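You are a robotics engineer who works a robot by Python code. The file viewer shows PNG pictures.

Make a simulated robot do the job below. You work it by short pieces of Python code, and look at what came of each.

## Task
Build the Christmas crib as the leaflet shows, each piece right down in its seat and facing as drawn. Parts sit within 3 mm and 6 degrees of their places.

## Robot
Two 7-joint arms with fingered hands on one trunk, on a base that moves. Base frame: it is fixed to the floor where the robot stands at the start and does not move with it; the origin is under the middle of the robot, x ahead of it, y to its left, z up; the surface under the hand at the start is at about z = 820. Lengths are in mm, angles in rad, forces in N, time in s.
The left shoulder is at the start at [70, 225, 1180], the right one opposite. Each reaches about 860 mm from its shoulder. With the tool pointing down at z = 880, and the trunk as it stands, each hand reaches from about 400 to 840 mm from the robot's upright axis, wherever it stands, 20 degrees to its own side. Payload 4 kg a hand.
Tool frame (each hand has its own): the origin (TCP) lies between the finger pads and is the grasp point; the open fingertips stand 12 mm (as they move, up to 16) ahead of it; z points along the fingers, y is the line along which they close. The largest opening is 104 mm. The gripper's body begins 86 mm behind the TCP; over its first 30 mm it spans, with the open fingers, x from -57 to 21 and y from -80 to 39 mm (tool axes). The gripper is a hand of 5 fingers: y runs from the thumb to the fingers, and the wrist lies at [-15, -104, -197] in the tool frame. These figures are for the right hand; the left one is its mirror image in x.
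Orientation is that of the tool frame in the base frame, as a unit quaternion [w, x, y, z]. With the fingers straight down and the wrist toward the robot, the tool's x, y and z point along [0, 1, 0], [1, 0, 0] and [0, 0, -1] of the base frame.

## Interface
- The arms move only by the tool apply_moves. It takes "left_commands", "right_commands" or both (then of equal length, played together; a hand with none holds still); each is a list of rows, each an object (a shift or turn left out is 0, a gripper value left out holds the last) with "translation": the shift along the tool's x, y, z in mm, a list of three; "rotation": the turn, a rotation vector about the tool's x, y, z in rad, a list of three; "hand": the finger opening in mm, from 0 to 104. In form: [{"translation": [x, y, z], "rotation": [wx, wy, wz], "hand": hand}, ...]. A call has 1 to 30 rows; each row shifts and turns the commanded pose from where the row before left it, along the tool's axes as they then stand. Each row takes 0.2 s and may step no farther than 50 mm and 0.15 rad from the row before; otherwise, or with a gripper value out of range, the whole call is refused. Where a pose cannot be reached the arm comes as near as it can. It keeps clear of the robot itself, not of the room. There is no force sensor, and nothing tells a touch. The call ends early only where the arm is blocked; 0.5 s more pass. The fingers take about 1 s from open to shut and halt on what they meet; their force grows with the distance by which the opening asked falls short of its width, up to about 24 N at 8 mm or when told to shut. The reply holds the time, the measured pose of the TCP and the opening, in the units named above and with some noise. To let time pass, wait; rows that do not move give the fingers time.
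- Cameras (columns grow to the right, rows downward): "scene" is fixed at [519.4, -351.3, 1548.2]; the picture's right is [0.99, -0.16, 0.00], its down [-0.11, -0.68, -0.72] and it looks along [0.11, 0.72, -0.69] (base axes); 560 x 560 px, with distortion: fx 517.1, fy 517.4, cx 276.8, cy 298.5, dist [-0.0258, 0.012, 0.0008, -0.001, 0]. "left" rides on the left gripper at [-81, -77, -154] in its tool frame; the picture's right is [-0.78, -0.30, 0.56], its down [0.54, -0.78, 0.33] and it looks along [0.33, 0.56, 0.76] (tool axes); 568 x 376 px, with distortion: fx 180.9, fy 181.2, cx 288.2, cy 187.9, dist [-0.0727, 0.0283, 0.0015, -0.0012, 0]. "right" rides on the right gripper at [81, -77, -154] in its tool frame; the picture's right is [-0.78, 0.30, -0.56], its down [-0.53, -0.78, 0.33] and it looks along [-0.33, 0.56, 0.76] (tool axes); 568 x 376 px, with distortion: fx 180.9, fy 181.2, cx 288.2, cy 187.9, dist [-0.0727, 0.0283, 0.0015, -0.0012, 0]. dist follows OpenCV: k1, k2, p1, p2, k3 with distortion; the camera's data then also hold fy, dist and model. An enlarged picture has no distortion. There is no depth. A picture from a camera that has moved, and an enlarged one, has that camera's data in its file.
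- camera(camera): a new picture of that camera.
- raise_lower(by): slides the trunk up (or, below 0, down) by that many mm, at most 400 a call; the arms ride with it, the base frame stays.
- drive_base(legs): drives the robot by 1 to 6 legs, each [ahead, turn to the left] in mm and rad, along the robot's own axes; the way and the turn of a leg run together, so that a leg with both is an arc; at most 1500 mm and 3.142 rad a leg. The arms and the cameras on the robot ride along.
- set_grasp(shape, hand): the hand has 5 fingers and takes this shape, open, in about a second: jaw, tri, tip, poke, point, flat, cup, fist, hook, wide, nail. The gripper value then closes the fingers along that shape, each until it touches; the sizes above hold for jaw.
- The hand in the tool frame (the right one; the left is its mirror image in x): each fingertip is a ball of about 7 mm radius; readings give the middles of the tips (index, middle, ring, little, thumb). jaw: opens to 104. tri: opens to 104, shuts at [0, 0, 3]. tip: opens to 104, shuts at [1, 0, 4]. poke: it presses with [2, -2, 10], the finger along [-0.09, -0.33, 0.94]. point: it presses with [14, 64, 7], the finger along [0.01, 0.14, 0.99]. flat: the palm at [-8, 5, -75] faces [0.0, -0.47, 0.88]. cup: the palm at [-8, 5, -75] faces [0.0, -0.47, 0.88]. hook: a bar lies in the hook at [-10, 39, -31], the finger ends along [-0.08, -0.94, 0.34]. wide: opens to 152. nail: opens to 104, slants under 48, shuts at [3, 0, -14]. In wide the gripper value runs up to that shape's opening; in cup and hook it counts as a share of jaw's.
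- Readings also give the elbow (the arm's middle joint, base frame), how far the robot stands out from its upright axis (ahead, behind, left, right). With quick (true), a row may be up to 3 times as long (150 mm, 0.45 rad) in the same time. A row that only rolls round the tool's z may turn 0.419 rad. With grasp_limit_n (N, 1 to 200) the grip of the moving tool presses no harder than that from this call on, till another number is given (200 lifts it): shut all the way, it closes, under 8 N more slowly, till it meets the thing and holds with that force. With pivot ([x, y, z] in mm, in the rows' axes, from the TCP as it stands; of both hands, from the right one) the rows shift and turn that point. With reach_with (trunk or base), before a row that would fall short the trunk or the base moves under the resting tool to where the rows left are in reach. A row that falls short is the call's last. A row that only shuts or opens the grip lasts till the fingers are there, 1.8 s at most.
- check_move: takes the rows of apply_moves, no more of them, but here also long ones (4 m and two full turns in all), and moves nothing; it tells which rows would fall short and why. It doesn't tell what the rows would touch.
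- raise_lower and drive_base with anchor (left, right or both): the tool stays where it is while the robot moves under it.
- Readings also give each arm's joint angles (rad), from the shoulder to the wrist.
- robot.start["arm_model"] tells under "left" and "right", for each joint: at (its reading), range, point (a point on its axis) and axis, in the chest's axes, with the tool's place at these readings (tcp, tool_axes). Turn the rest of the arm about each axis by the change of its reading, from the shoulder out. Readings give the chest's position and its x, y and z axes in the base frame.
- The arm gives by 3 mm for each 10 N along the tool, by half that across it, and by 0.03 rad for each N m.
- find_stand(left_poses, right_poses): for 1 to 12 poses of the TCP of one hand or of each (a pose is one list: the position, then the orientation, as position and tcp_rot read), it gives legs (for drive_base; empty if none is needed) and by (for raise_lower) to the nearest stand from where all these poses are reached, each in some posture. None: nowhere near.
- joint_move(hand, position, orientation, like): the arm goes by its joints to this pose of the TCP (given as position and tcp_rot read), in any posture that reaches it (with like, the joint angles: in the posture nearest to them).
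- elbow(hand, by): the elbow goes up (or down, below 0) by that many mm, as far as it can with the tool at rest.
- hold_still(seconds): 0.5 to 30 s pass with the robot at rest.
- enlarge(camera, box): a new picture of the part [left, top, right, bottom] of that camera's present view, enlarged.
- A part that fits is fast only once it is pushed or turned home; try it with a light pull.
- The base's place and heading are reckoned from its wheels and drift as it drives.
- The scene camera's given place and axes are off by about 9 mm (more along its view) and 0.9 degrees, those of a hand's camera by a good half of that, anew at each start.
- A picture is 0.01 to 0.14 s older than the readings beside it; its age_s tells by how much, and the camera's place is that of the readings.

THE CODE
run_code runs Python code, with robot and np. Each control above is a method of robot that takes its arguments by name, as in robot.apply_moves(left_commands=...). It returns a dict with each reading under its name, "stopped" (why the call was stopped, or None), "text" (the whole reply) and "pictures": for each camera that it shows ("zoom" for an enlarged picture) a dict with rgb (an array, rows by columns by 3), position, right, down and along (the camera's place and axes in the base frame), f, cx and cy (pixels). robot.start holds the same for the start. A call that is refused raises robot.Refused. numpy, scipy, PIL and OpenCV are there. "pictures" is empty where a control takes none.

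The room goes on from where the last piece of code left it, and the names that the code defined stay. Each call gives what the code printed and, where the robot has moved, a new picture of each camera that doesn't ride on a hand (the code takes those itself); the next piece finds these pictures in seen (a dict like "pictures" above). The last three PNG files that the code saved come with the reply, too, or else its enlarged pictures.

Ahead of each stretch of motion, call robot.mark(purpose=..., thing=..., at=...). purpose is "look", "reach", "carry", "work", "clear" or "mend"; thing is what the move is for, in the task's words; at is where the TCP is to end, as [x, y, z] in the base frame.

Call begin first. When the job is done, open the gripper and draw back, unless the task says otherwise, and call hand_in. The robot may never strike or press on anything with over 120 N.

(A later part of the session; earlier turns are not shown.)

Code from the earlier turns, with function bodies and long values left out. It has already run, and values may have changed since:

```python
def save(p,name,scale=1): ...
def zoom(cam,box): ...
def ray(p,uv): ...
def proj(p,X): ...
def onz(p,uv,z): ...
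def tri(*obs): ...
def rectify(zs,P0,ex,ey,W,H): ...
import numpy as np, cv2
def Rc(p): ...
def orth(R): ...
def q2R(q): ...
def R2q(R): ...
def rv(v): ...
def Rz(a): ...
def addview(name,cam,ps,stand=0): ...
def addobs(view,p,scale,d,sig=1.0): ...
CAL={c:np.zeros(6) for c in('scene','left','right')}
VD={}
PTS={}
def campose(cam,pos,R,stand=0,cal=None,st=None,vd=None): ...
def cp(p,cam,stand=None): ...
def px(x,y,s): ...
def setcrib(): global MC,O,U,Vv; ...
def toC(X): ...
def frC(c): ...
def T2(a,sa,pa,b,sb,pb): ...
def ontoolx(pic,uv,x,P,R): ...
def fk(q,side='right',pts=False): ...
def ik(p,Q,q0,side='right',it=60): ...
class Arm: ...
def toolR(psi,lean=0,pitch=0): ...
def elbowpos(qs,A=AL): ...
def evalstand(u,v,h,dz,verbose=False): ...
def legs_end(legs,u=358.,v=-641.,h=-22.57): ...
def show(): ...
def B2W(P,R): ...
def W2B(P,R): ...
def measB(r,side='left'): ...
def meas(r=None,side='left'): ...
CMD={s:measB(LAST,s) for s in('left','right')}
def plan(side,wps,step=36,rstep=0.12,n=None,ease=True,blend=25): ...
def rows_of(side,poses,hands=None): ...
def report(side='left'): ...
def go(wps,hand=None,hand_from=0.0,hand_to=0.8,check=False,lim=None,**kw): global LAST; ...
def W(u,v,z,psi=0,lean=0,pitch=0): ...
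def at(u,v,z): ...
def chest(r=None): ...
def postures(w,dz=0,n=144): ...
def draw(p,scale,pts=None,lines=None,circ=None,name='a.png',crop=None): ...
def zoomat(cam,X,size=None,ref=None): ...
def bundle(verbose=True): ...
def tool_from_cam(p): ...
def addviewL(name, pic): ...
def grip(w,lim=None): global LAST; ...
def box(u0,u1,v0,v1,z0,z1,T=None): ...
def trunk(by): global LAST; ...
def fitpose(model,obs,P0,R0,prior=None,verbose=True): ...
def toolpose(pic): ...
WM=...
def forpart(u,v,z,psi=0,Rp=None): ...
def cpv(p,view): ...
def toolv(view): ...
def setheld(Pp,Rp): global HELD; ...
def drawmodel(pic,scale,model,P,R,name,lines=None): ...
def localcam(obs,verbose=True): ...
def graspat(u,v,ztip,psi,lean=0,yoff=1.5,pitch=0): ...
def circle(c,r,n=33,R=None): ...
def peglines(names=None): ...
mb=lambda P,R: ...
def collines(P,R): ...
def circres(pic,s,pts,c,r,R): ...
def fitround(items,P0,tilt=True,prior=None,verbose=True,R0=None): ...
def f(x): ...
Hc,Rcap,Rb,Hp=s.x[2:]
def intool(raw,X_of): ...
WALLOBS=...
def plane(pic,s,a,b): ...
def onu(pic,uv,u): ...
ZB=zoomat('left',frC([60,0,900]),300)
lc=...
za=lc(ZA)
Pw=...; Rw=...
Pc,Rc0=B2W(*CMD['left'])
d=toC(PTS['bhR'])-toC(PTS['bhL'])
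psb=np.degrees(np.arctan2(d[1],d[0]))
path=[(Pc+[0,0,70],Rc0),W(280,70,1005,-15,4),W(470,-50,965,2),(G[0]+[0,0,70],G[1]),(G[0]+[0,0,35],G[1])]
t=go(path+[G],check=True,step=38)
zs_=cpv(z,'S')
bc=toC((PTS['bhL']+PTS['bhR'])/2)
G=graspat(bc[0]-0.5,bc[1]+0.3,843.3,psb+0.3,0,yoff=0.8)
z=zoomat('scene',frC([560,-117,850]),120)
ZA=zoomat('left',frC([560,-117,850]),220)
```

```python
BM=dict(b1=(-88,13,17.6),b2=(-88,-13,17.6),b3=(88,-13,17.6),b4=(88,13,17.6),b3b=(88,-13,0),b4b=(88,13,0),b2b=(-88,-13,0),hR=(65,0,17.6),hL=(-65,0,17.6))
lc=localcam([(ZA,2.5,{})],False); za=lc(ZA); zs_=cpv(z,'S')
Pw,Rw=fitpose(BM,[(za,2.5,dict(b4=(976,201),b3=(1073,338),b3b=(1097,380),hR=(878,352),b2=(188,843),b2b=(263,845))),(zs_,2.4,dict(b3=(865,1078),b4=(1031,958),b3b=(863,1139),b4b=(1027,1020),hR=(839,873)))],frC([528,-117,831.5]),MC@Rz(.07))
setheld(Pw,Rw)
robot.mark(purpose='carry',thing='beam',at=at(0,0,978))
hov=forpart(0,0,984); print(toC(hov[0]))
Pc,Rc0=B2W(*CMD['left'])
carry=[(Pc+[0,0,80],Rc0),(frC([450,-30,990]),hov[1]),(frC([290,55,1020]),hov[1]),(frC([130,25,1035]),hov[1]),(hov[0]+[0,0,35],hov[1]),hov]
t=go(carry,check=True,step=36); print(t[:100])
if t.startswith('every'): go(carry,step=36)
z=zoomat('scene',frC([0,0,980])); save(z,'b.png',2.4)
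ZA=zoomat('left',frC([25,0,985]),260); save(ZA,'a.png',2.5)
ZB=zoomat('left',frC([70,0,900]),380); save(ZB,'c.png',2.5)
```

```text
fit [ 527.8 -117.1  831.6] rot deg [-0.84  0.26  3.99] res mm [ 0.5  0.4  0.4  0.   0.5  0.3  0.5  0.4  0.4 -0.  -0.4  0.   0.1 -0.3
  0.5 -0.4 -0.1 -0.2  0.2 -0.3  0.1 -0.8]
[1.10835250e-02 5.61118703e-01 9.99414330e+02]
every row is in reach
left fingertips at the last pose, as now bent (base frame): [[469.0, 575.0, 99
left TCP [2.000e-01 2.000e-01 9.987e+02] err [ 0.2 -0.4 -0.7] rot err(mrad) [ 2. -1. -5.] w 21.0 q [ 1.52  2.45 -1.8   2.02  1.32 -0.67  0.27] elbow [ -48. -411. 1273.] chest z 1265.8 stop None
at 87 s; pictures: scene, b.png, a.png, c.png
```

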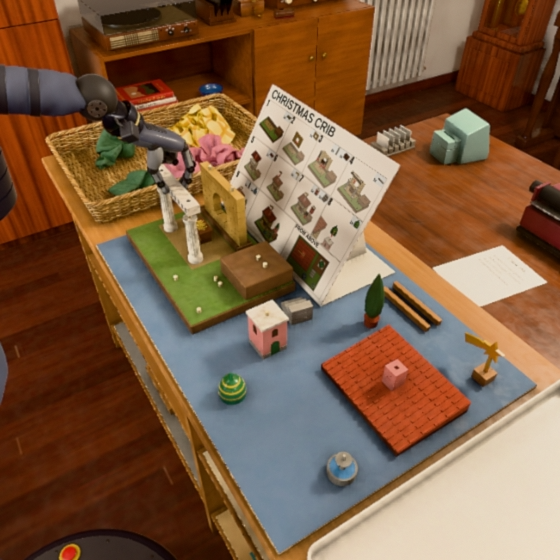

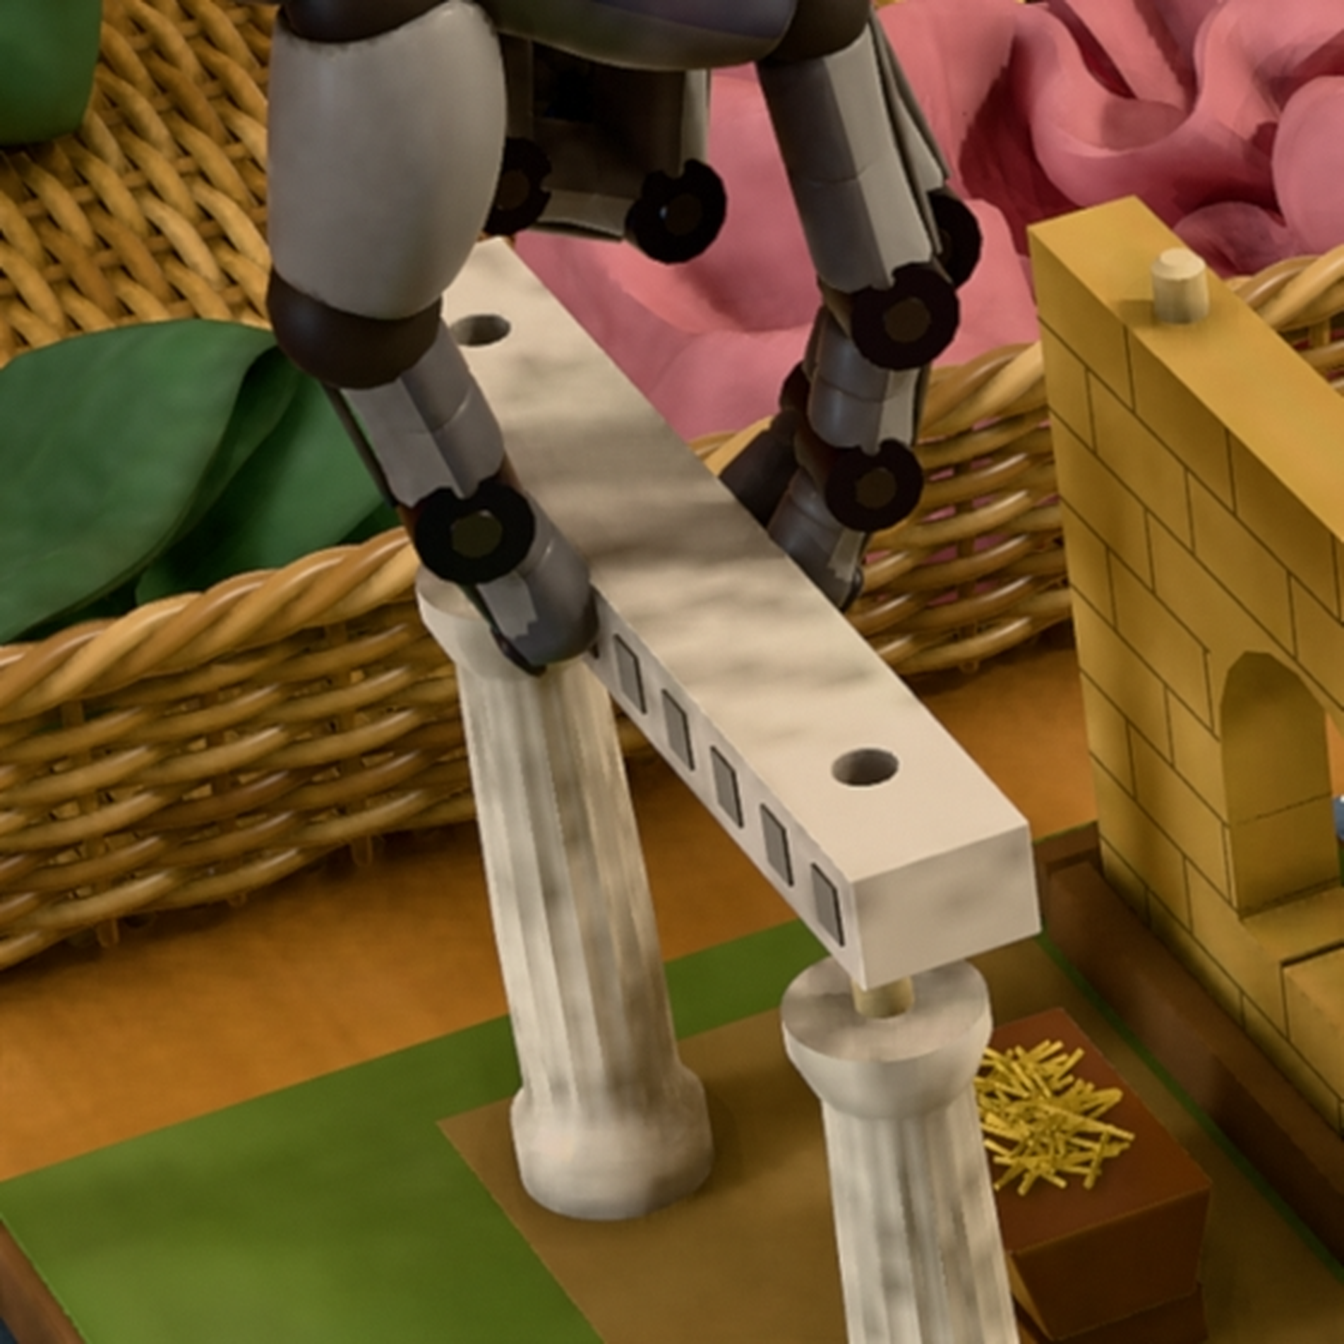

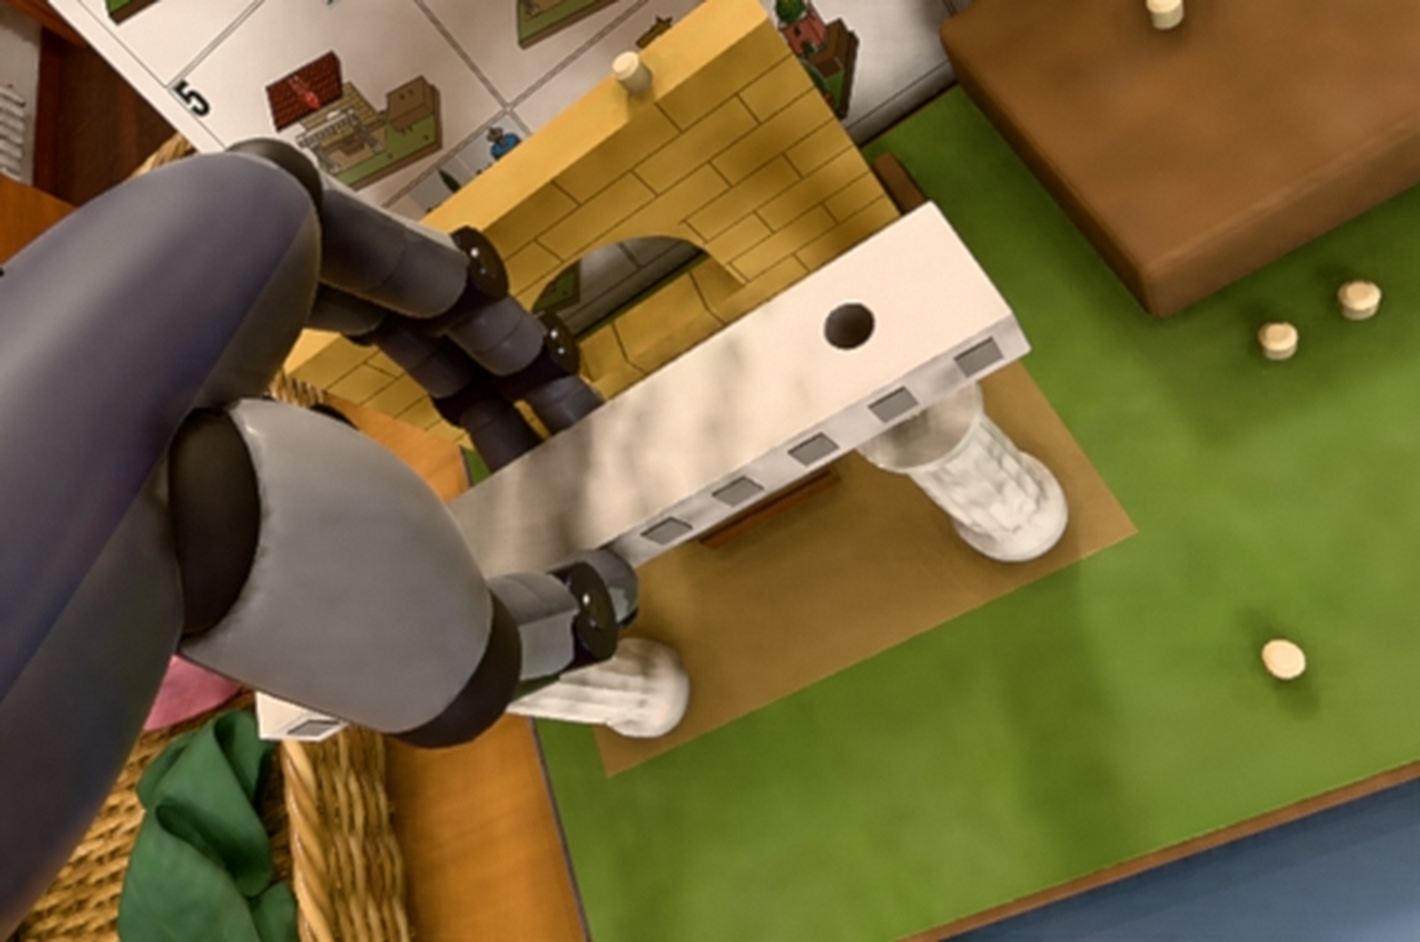

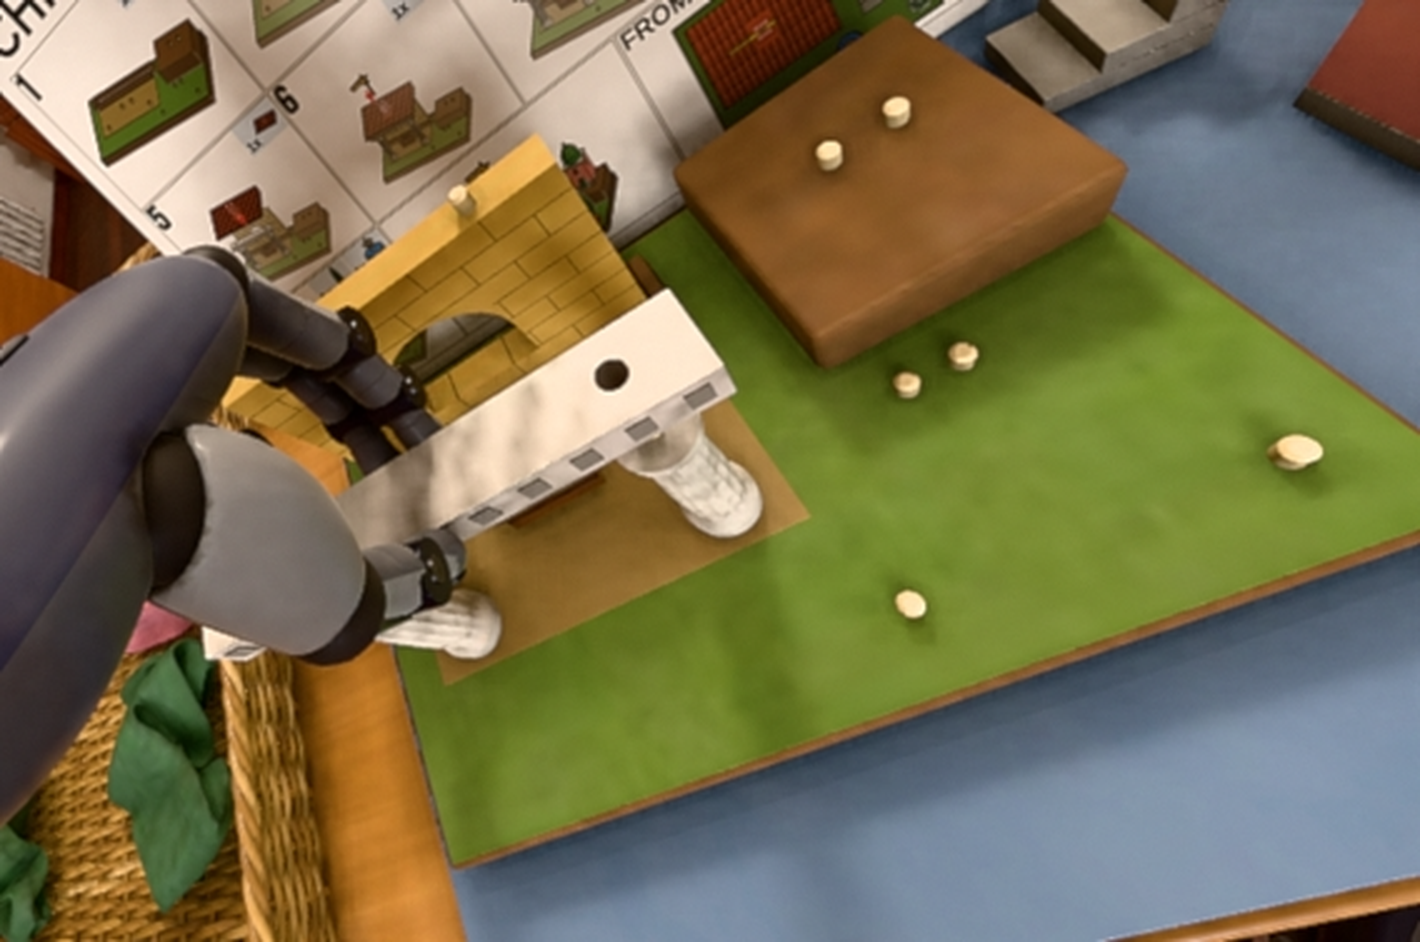

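```python
ZC=zoomat('left',frC([68,0,985]))
lc=localcam([(ZA,2.5,dict(sandFR=(1138,531),sandFL=(608,777),pFou=(1283,659),pStL=(1279,336),pStR=(1361,295))),(ZB,2.5,dict(pToL=(829,149),pToR=(897,106),pTree=(1302,450)))]); za=lc(ZA); zs_=cpv(z,'S')
lo=(za,2.5,dict(b4=(932,201),b3=(1011,314),b3b=(1031,347),hR=(849,326),b2=(260,738),b2b=(320,742)))
so=(zs_,2.4,dict(b3=(852,882),b4=(1027,822),b3b=(864,990),b4b=(1040,932),hR=(865,767),hL=(479,329),b1=(499,237)))
fitpose(BM,[lo],frC([0,0,984]),MC); fitpose(BM,[so],frC([0,0,984]),MC)
Pw,Rw=fitpose(BM,[lo,so],frC([0,0,984]),MC)
print('right col'); PR,_=fitround([(zs_,2.4,Hc,Rcap,[(781,1012),(870,1061),(989,997),(815,1050),(950,1040)]),(za,2.5,0,Rb,[(1067,510),(1018,562),(1055,545),(975,548)])],frC([65,0,856.5]),prior=[30,30,.2,.1,.1])
print('left col'); PL,_=fitround([(zs_,2.4,0,Rb,[(521,1180),(550,1210),(605,1220),(675,1203),(711,1168)]),(za,2.5,0,Rb,[(690,688),(645,738),(678,722)])],frC([-65,0,856.5]),prior=[30,30,.2,.1,.1])
bb=lambda P,R:box(-88,88,-13,13,0,17.6,T=lambda c:P+R@np.array(c))+[circle(P+R@[s_*65,0,17.6],4.35) for s_ in(-1,1)]
draw(lc(ZC),2.5,lines=bb(Pw,Rw)+collines(PR,MC),name='a.png'); draw(zs_,2.4,lines=bb(Pw,Rw)+collines(PR,MC)+collines(PL,MC),name='b.png');
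WALLOBS+=[(za,2.5,dict(pR=(625,64))),(lc(ZB),2.5,dict(BR=(539,134),FR=(556,163)))]
```

```text
cam [ 0.7 -0.7 -0.7 -0.5  0.1  3. ] res [ 0.1  0.4 -0.3  0.1  0.4 -0.3  0.3 -0.3  0.2 -0.4  0.2  0.4 -0.2  0.3
 -0.5 -0.3]
fit [9.000e-01 1.600e+00 9.832e+02] rot deg [-0.09  1.06  0.62] res mm [-0.3 -0.1  0.2 -0.3 -0.   0.5  0.  -0.1  0.1  0.2 -0.1 -0.2]
fit [-15.3   6.7 973.9] rot deg [-0.52  1.41  0.61] res mm [-0.2 -0.1  0.1  0.1  0.1  0.  -0.1 -0.   0.   0.   0.   0.2 -0.  -0.2]
fit [9.000e-01 1.200e+00 9.841e+02] rot deg [-0.26  0.58  0.31] res mm [-0.2 -0.2  0.2 -0.2  0.2  0.6 -0.2 -0.  -0.1  0.1 -0.2 -0.2 -0.5 -0.2
  0.4 -0.1  0.   0.3  0.4  0.1 -0.1 -0.1 -0.2  0.4 -0.   0. ]
right col
fit [6.430e+01 3.000e-01 8.564e+02] tilt deg [-0.  0. -0.] res [ 0.   0.2  0.3  0.1 -0.1 -0.2  0.1  0.1 -0.1]
left col
fit [-6.470e+01 -5.000e-01  8.565e+02] tilt deg [-0.  0. -0.] res [-0.2 -0.1 -0.   0.   0.1  0.3  0.4 -0.2]
at 87 s; pictures: a.png, b.png
```

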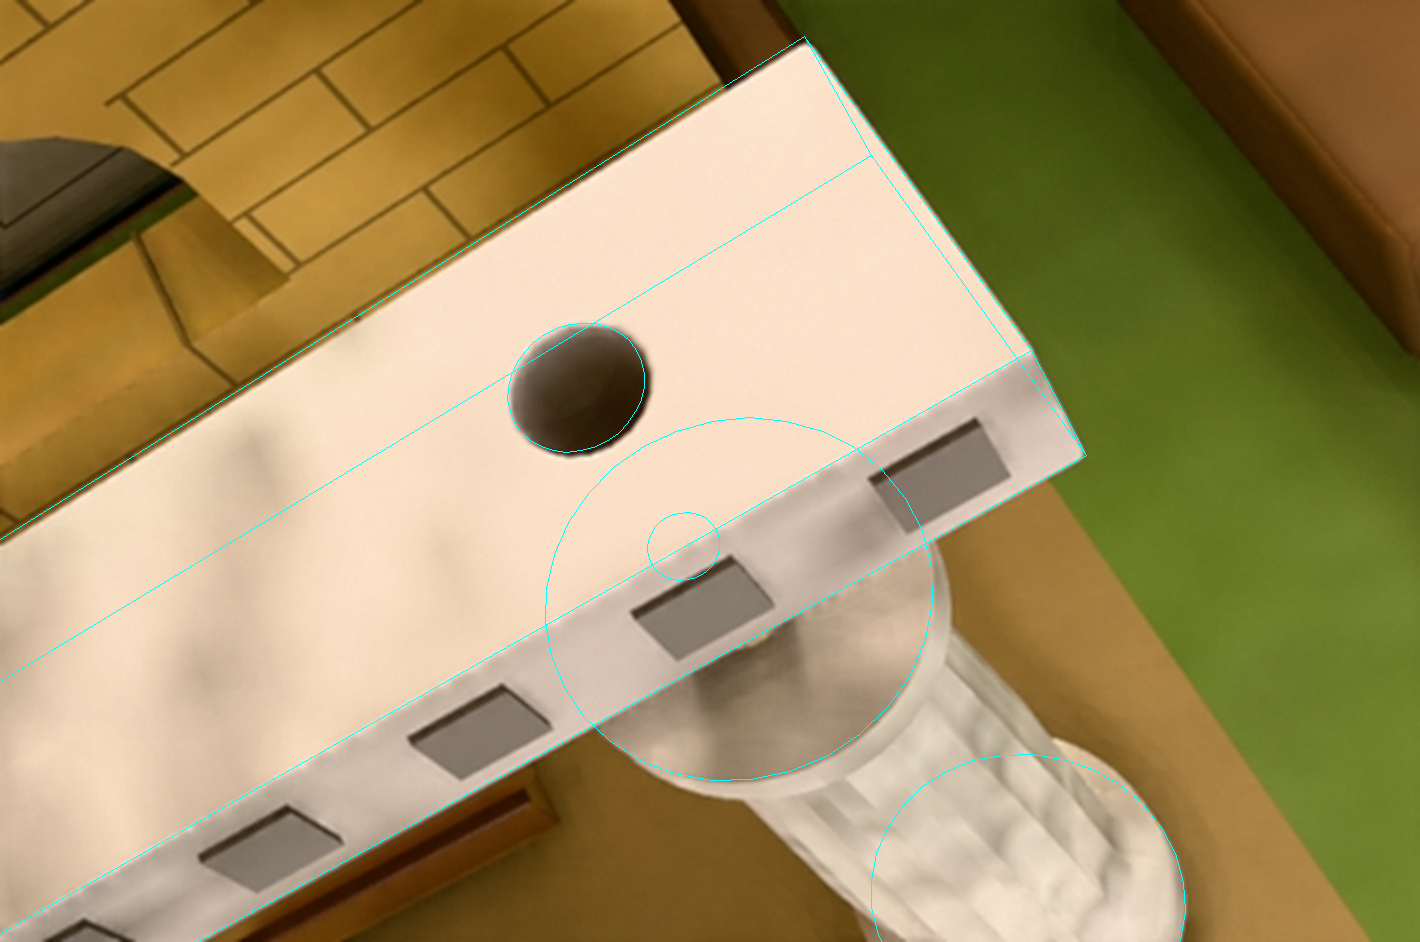

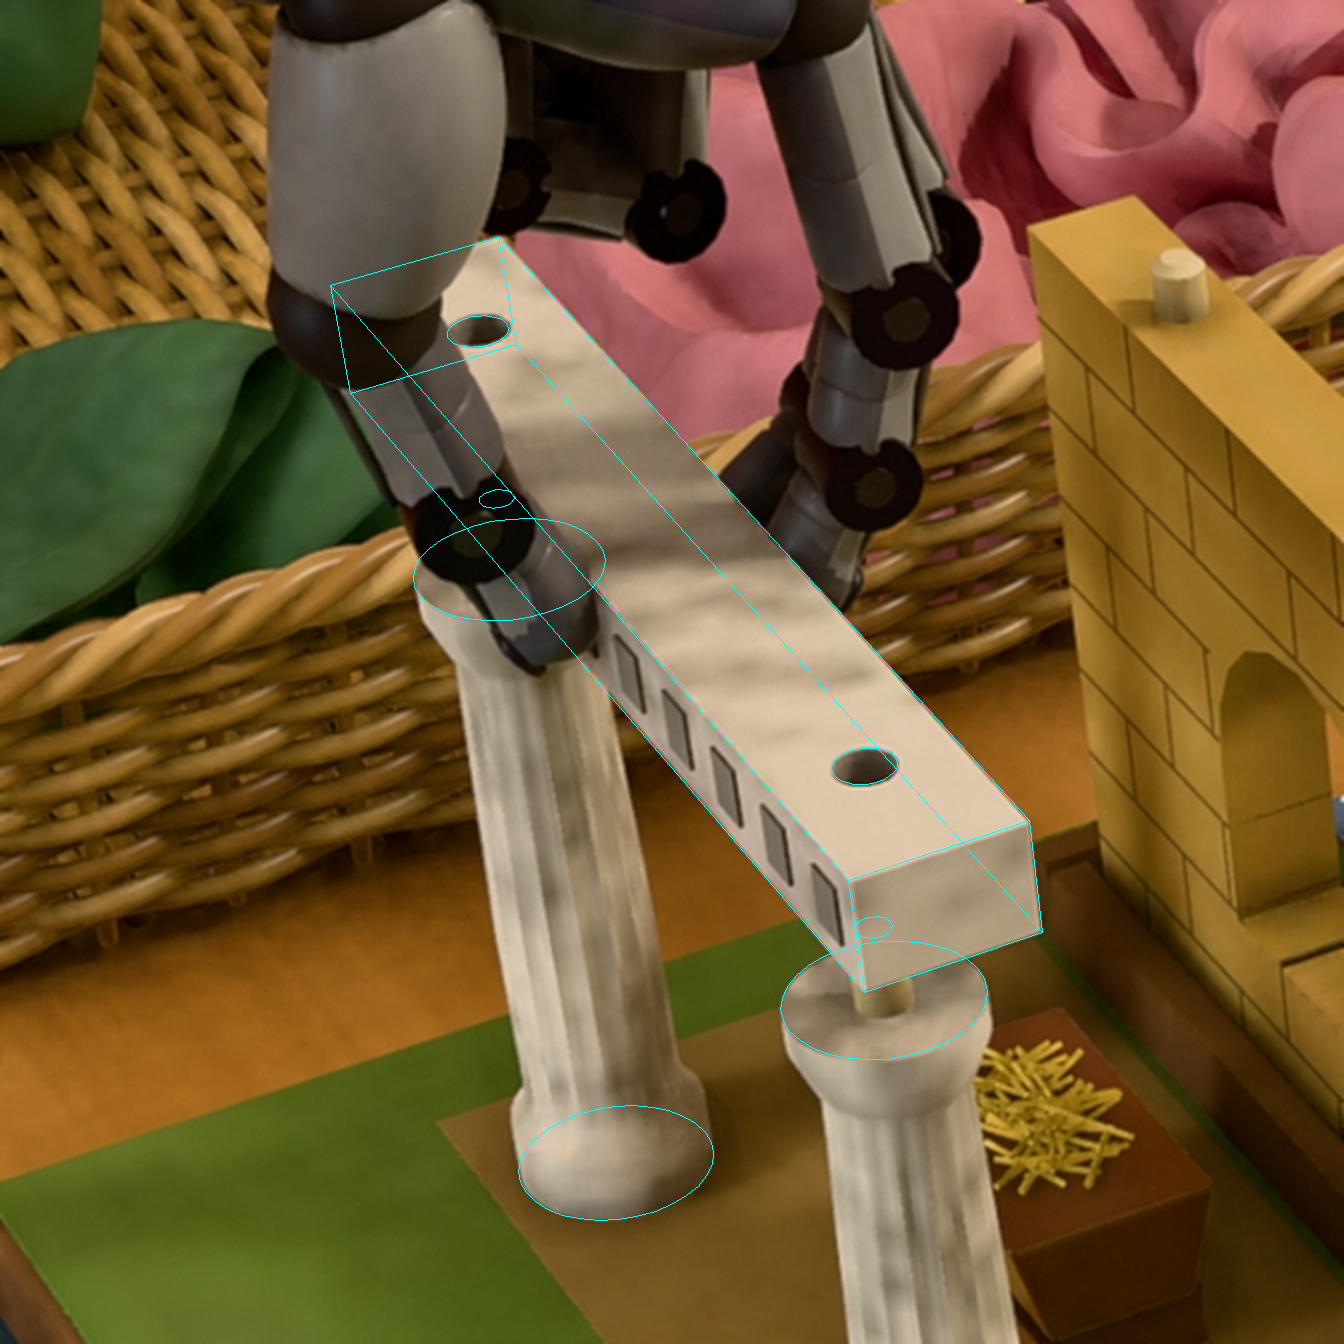

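```python
setheld(Pw,Rw)
go([forpart(-0.3,-0.05,980,0.25),forpart(-0.3,-0.05,970.5,0.25)],step=3.5,blend=1.5)
z=zoomat('scene',frC([0,0,980])); draw(cpv(z,'S'),2.4,lines=bb(frC([-0.3,-0.05,970.5]),MC@Rz(.0044)),name='b.png');
```

```text
left TCP [-0.000e+00 -3.000e-01  9.838e+02] err [ 1.4  0.4 -2. ] rot err(mrad) [-4. -1. -1.] w 21.0 q [ 1.53  2.45 -1.85  2.    1.32 -0.64  0.26] elbow [ -49. -408. 1271.] chest z 1265.8 stop None
at 88 s; pictures: scene, b.png
```

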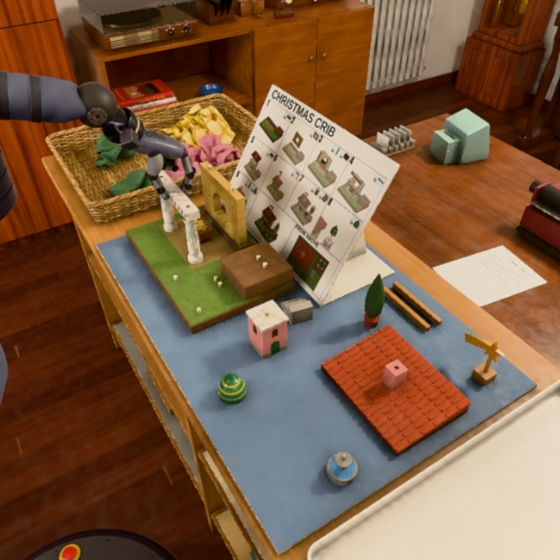

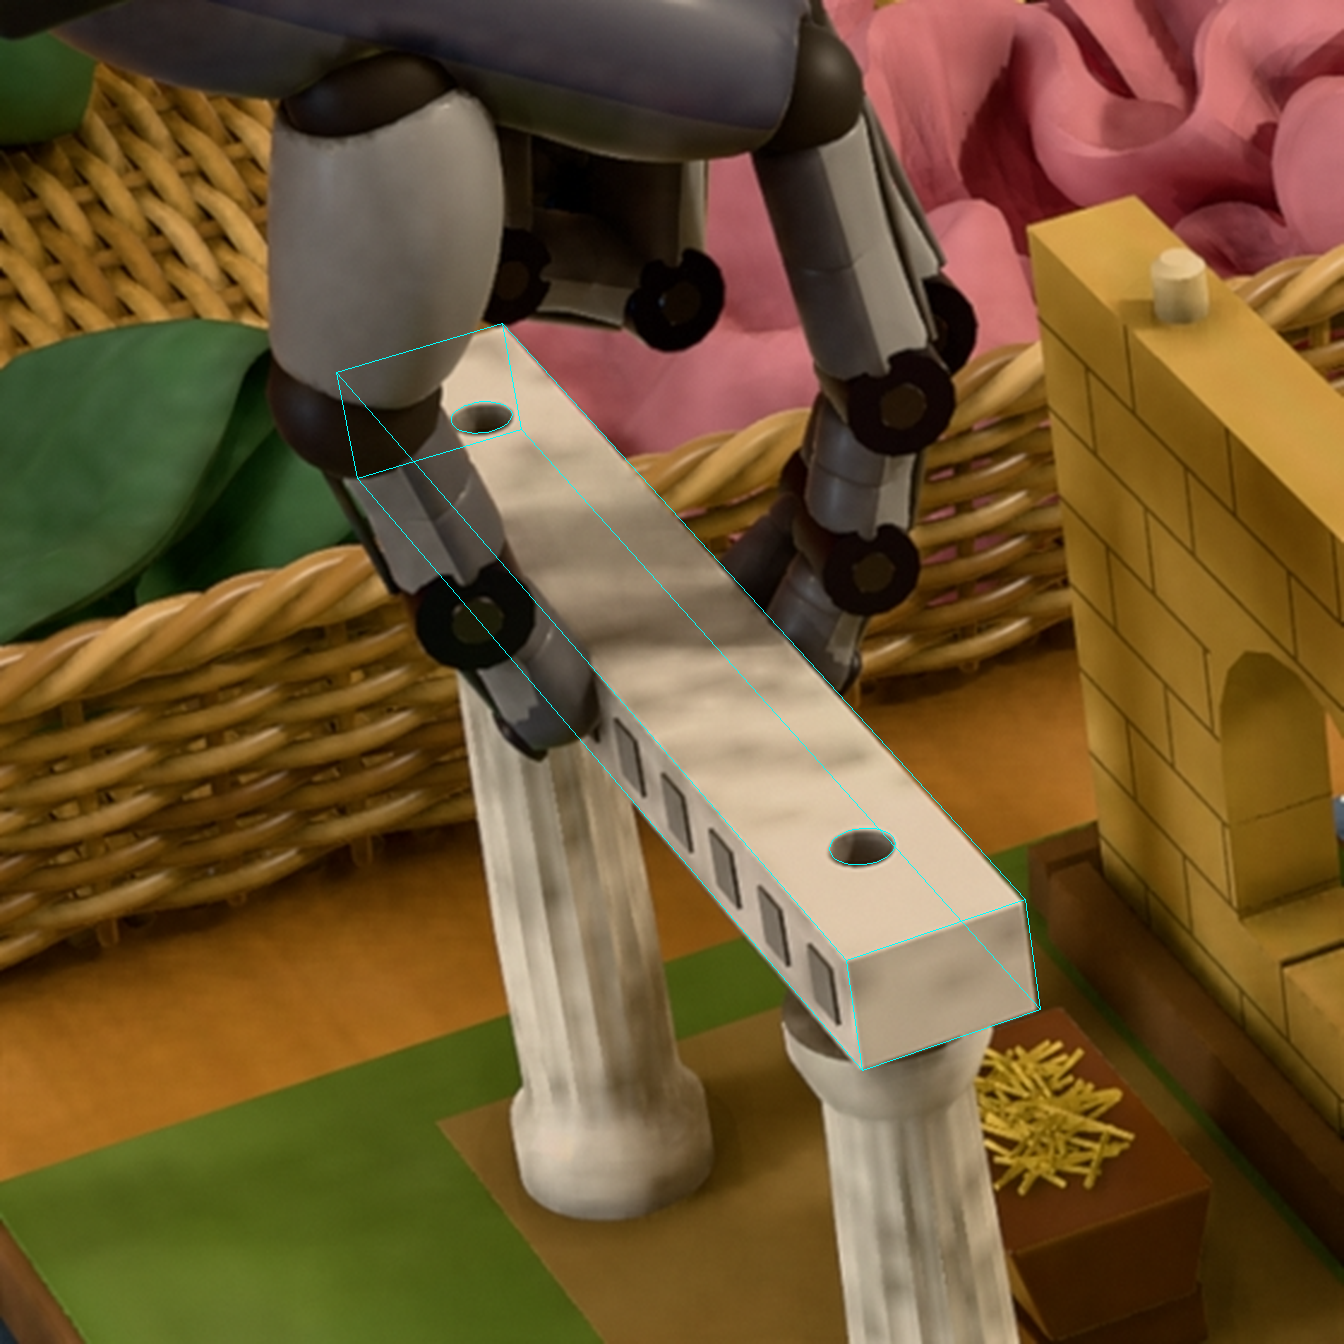

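```python
go([forpart(-0.3,-0.05,961.3,0.25)],n=4)
z=zoomat('scene',frC([0,0,980])); draw(cpv(z,'S'),2,lines=bb(frC([-0.3,-0.05,963.3]),MC@Rz(.0044)),name='c.png');
zs6=[zoom('scene',[265+dx,215+dy,265+dx+92,215+dy+92]) for dx,dy in((0,0),(0.37,0.21),(-0.43,0.56),(0.2,-0.4))]
save(zs6[0],'a.png',2.5)
```

```text
left TCP [ 0.000e+00 -7.000e-01  9.765e+02] err [ 1.4 -0.  -0.1] rot err(mrad) [-3. -3. -4.] w 21.0 q [ 1.55  2.45 -1.87  2.    1.3  -0.63  0.26] elbow [ -53. -407. 1261.] chest z 1263.5 stop None
at 90 s; pictures: scene, c.png, a.png
```

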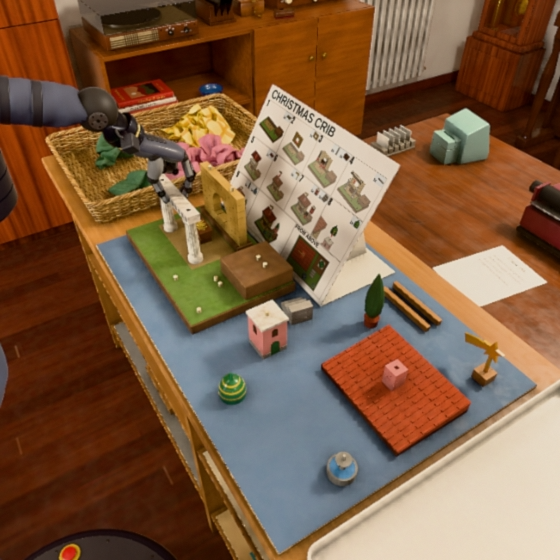

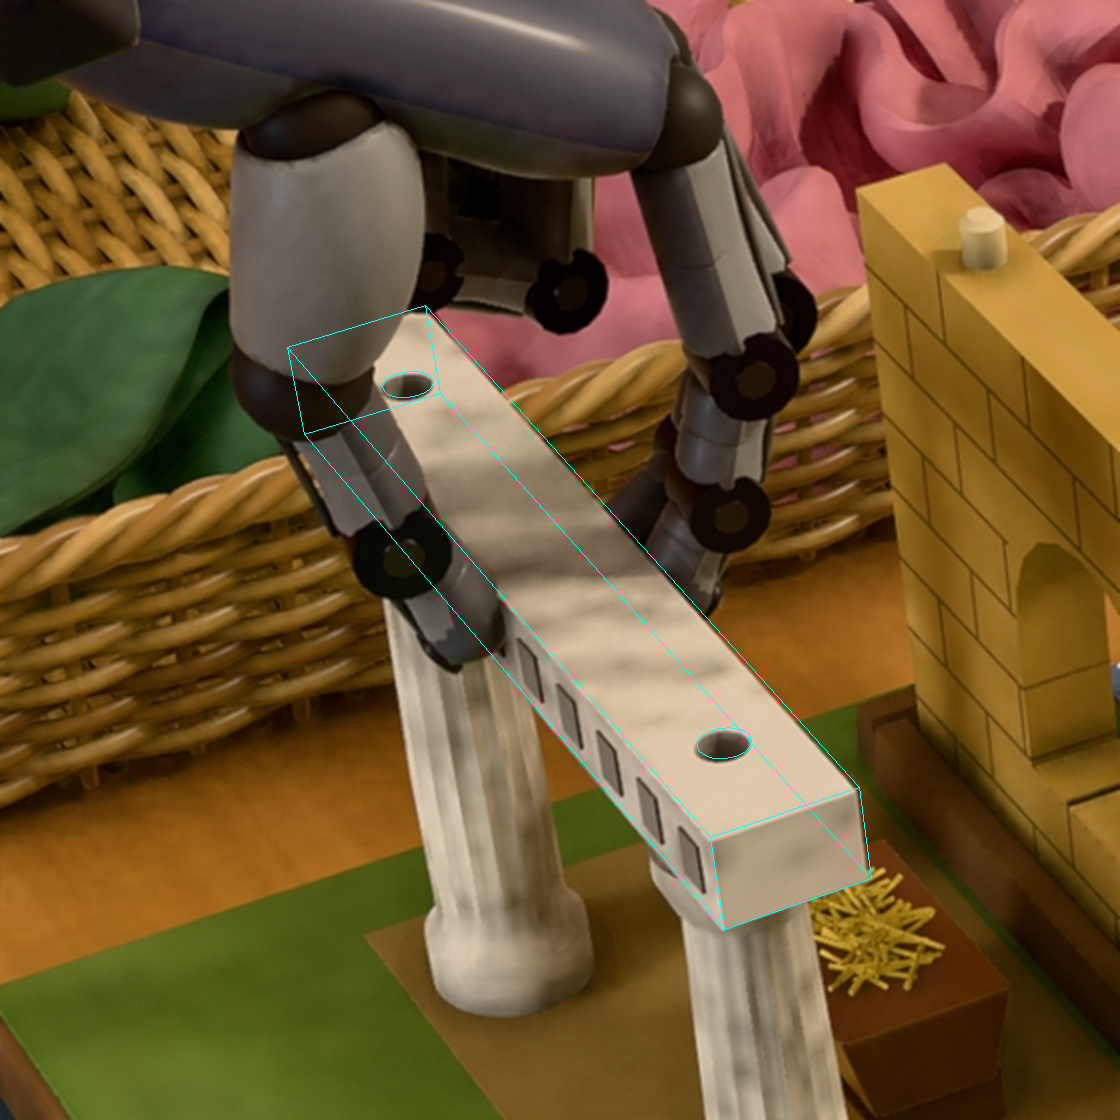

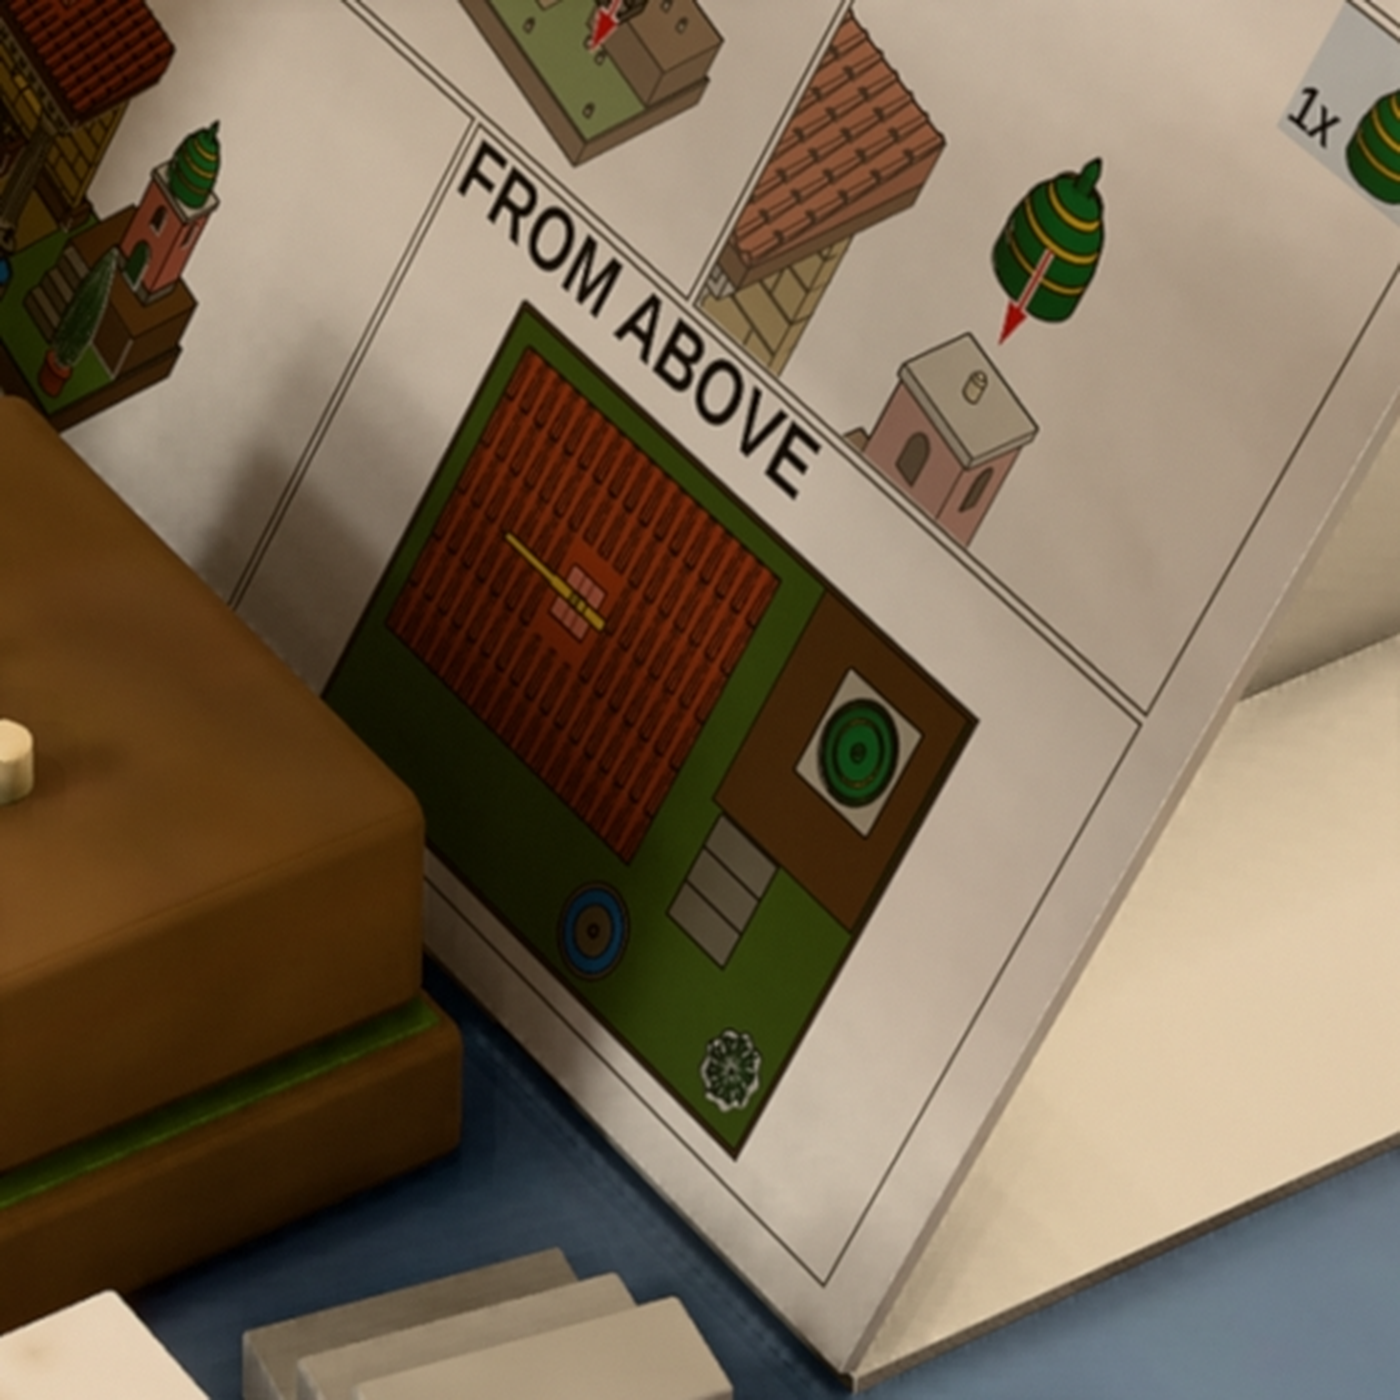

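```python
sc=robot.camera(camera='scene')['pictures']['scene']; save(sc,'a.png',2)
lf=robot.camera(camera='left')['pictures']['left']; save(lf,'b.png',2)
save(zs6[0],'c.png',2.5)
print({k:np.round(toC(v),1).tolist() for k,v in PTS.items()})
print(WM)
```

```text
{'b1': [439.7, -110.6, 849.1], 'b2': [441.5, -136.7, 849.1], 'b3': [617.2, -124.1, 849.1], 'b4': [615.1, -98.4, 849.1], 'bhL': [463.5, -122.0, 849.1], 'bhR': [593.3, -112.8, 849.1], 'ch1': [510.6, 155.2, 891.6], 'ch2': [510.7, 129.3, 891.5], 'ch3': [536.2, 129.3, 891.5], 'ch4': [536.2, 155.6, 891.6], 'chH': [523.5, 142.4, 891.6], 'colA': [358.0, 121.9, 949.4], 'colB': [328.2, 191.5, 949.4], 'cyp': [384.8, 210.6, 955.8], 'dome': [388.4, -87.1, 887.3], 'fou': [598.1, -17.4, 879.9], 'm1': [455.6, 31.7, 860.7], 'm2': [468.8, -19.9, 860.7], 'm3': [500.8, -11.7, 860.7], 'm4': [487.8, 39.6, 860.8], 'pColL': [-64.9, -0.0, 864.6], 'pColR': [64.9, -0.0, 864.6], 'pFou': [100.0, -59.9, 864.6], 'pManL': [-14.9, 44.6, 864.6], 'pManR': [15.0, 44.7, 864.6], 'pStL': [144.9, 7.3, 864.6], 'pStR': [164.8, 7.4, 864.6], 'pToL': [171.4, 91.0, 899.9], 'pToR': [197.1, 91.0, 899.8], 'sandFR': [89.4, -20.1, 856.1], 'st1': [292.4, 83.4, 867.0], 'st2': [300.5, 126.4, 867.1], 'st3': [317.3, 123.1, 867.1], 'st4': [309.7, 80.8, 867.1], 'tow1': [301.9, 44.2, 911.0], 'tow2': [301.9, -9.4, 911.0], 'tow3': [355.4, -9.0, 911.0], 'tow4': [355.3, 44.1, 911.0], 'towP': [328.4, 17.6, 919.1], 'wBR': [493.2, 311.3, 956.1], 'wFR': [493.4, 293.7, 956.1], 'wFRb': [492.8, 293.2, 831.9], 'wpL': [358.1, 302.0, 964.2], 'wpR': [458.2, 302.4, 964.2], 'pTree': [207.3, -59.6, 864.6], 'wBL': [323.3, 311.5, 956.1], 'wFL': [322.8, 294.1, 956.1], 'matBR': [647.3, 361.0, 831.9], 'i2': [419.4, 333.8, 1055.2], 'm2t': [402.6, 333.6, 1054.8], 'sandFL': [-90.0, -20.1, 856.1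], 'rlFLi': [-85.5, 92.2, 867.0], 'rlFRi': [84.0, 93.3, 867.0], 'rlFRo': [83.9, 86.4, 867.0], 'sandBL': [-89.9, 81.4, 856.1], 'sandBR': [89.8, 81.5, 856.8]}
{'FL': (-85.25, -8.85, 124.3), 'BL': (-85.25, 8.85, 124.3), 'FR': (85.25, -8.85, 124.3), 'BR': (85.25, 8.85, 124.3), 'FRb': (85.25, -8.85, 0), 'FLb': (-85.25, -8.85, 0), 'BRb': (85.25, 8.85, 0), 'pR': (50, 0, 132.4), 'pL': (-50, 0, 132.4)}
at 90 s; pictures: a.png, b.png, c.png
```

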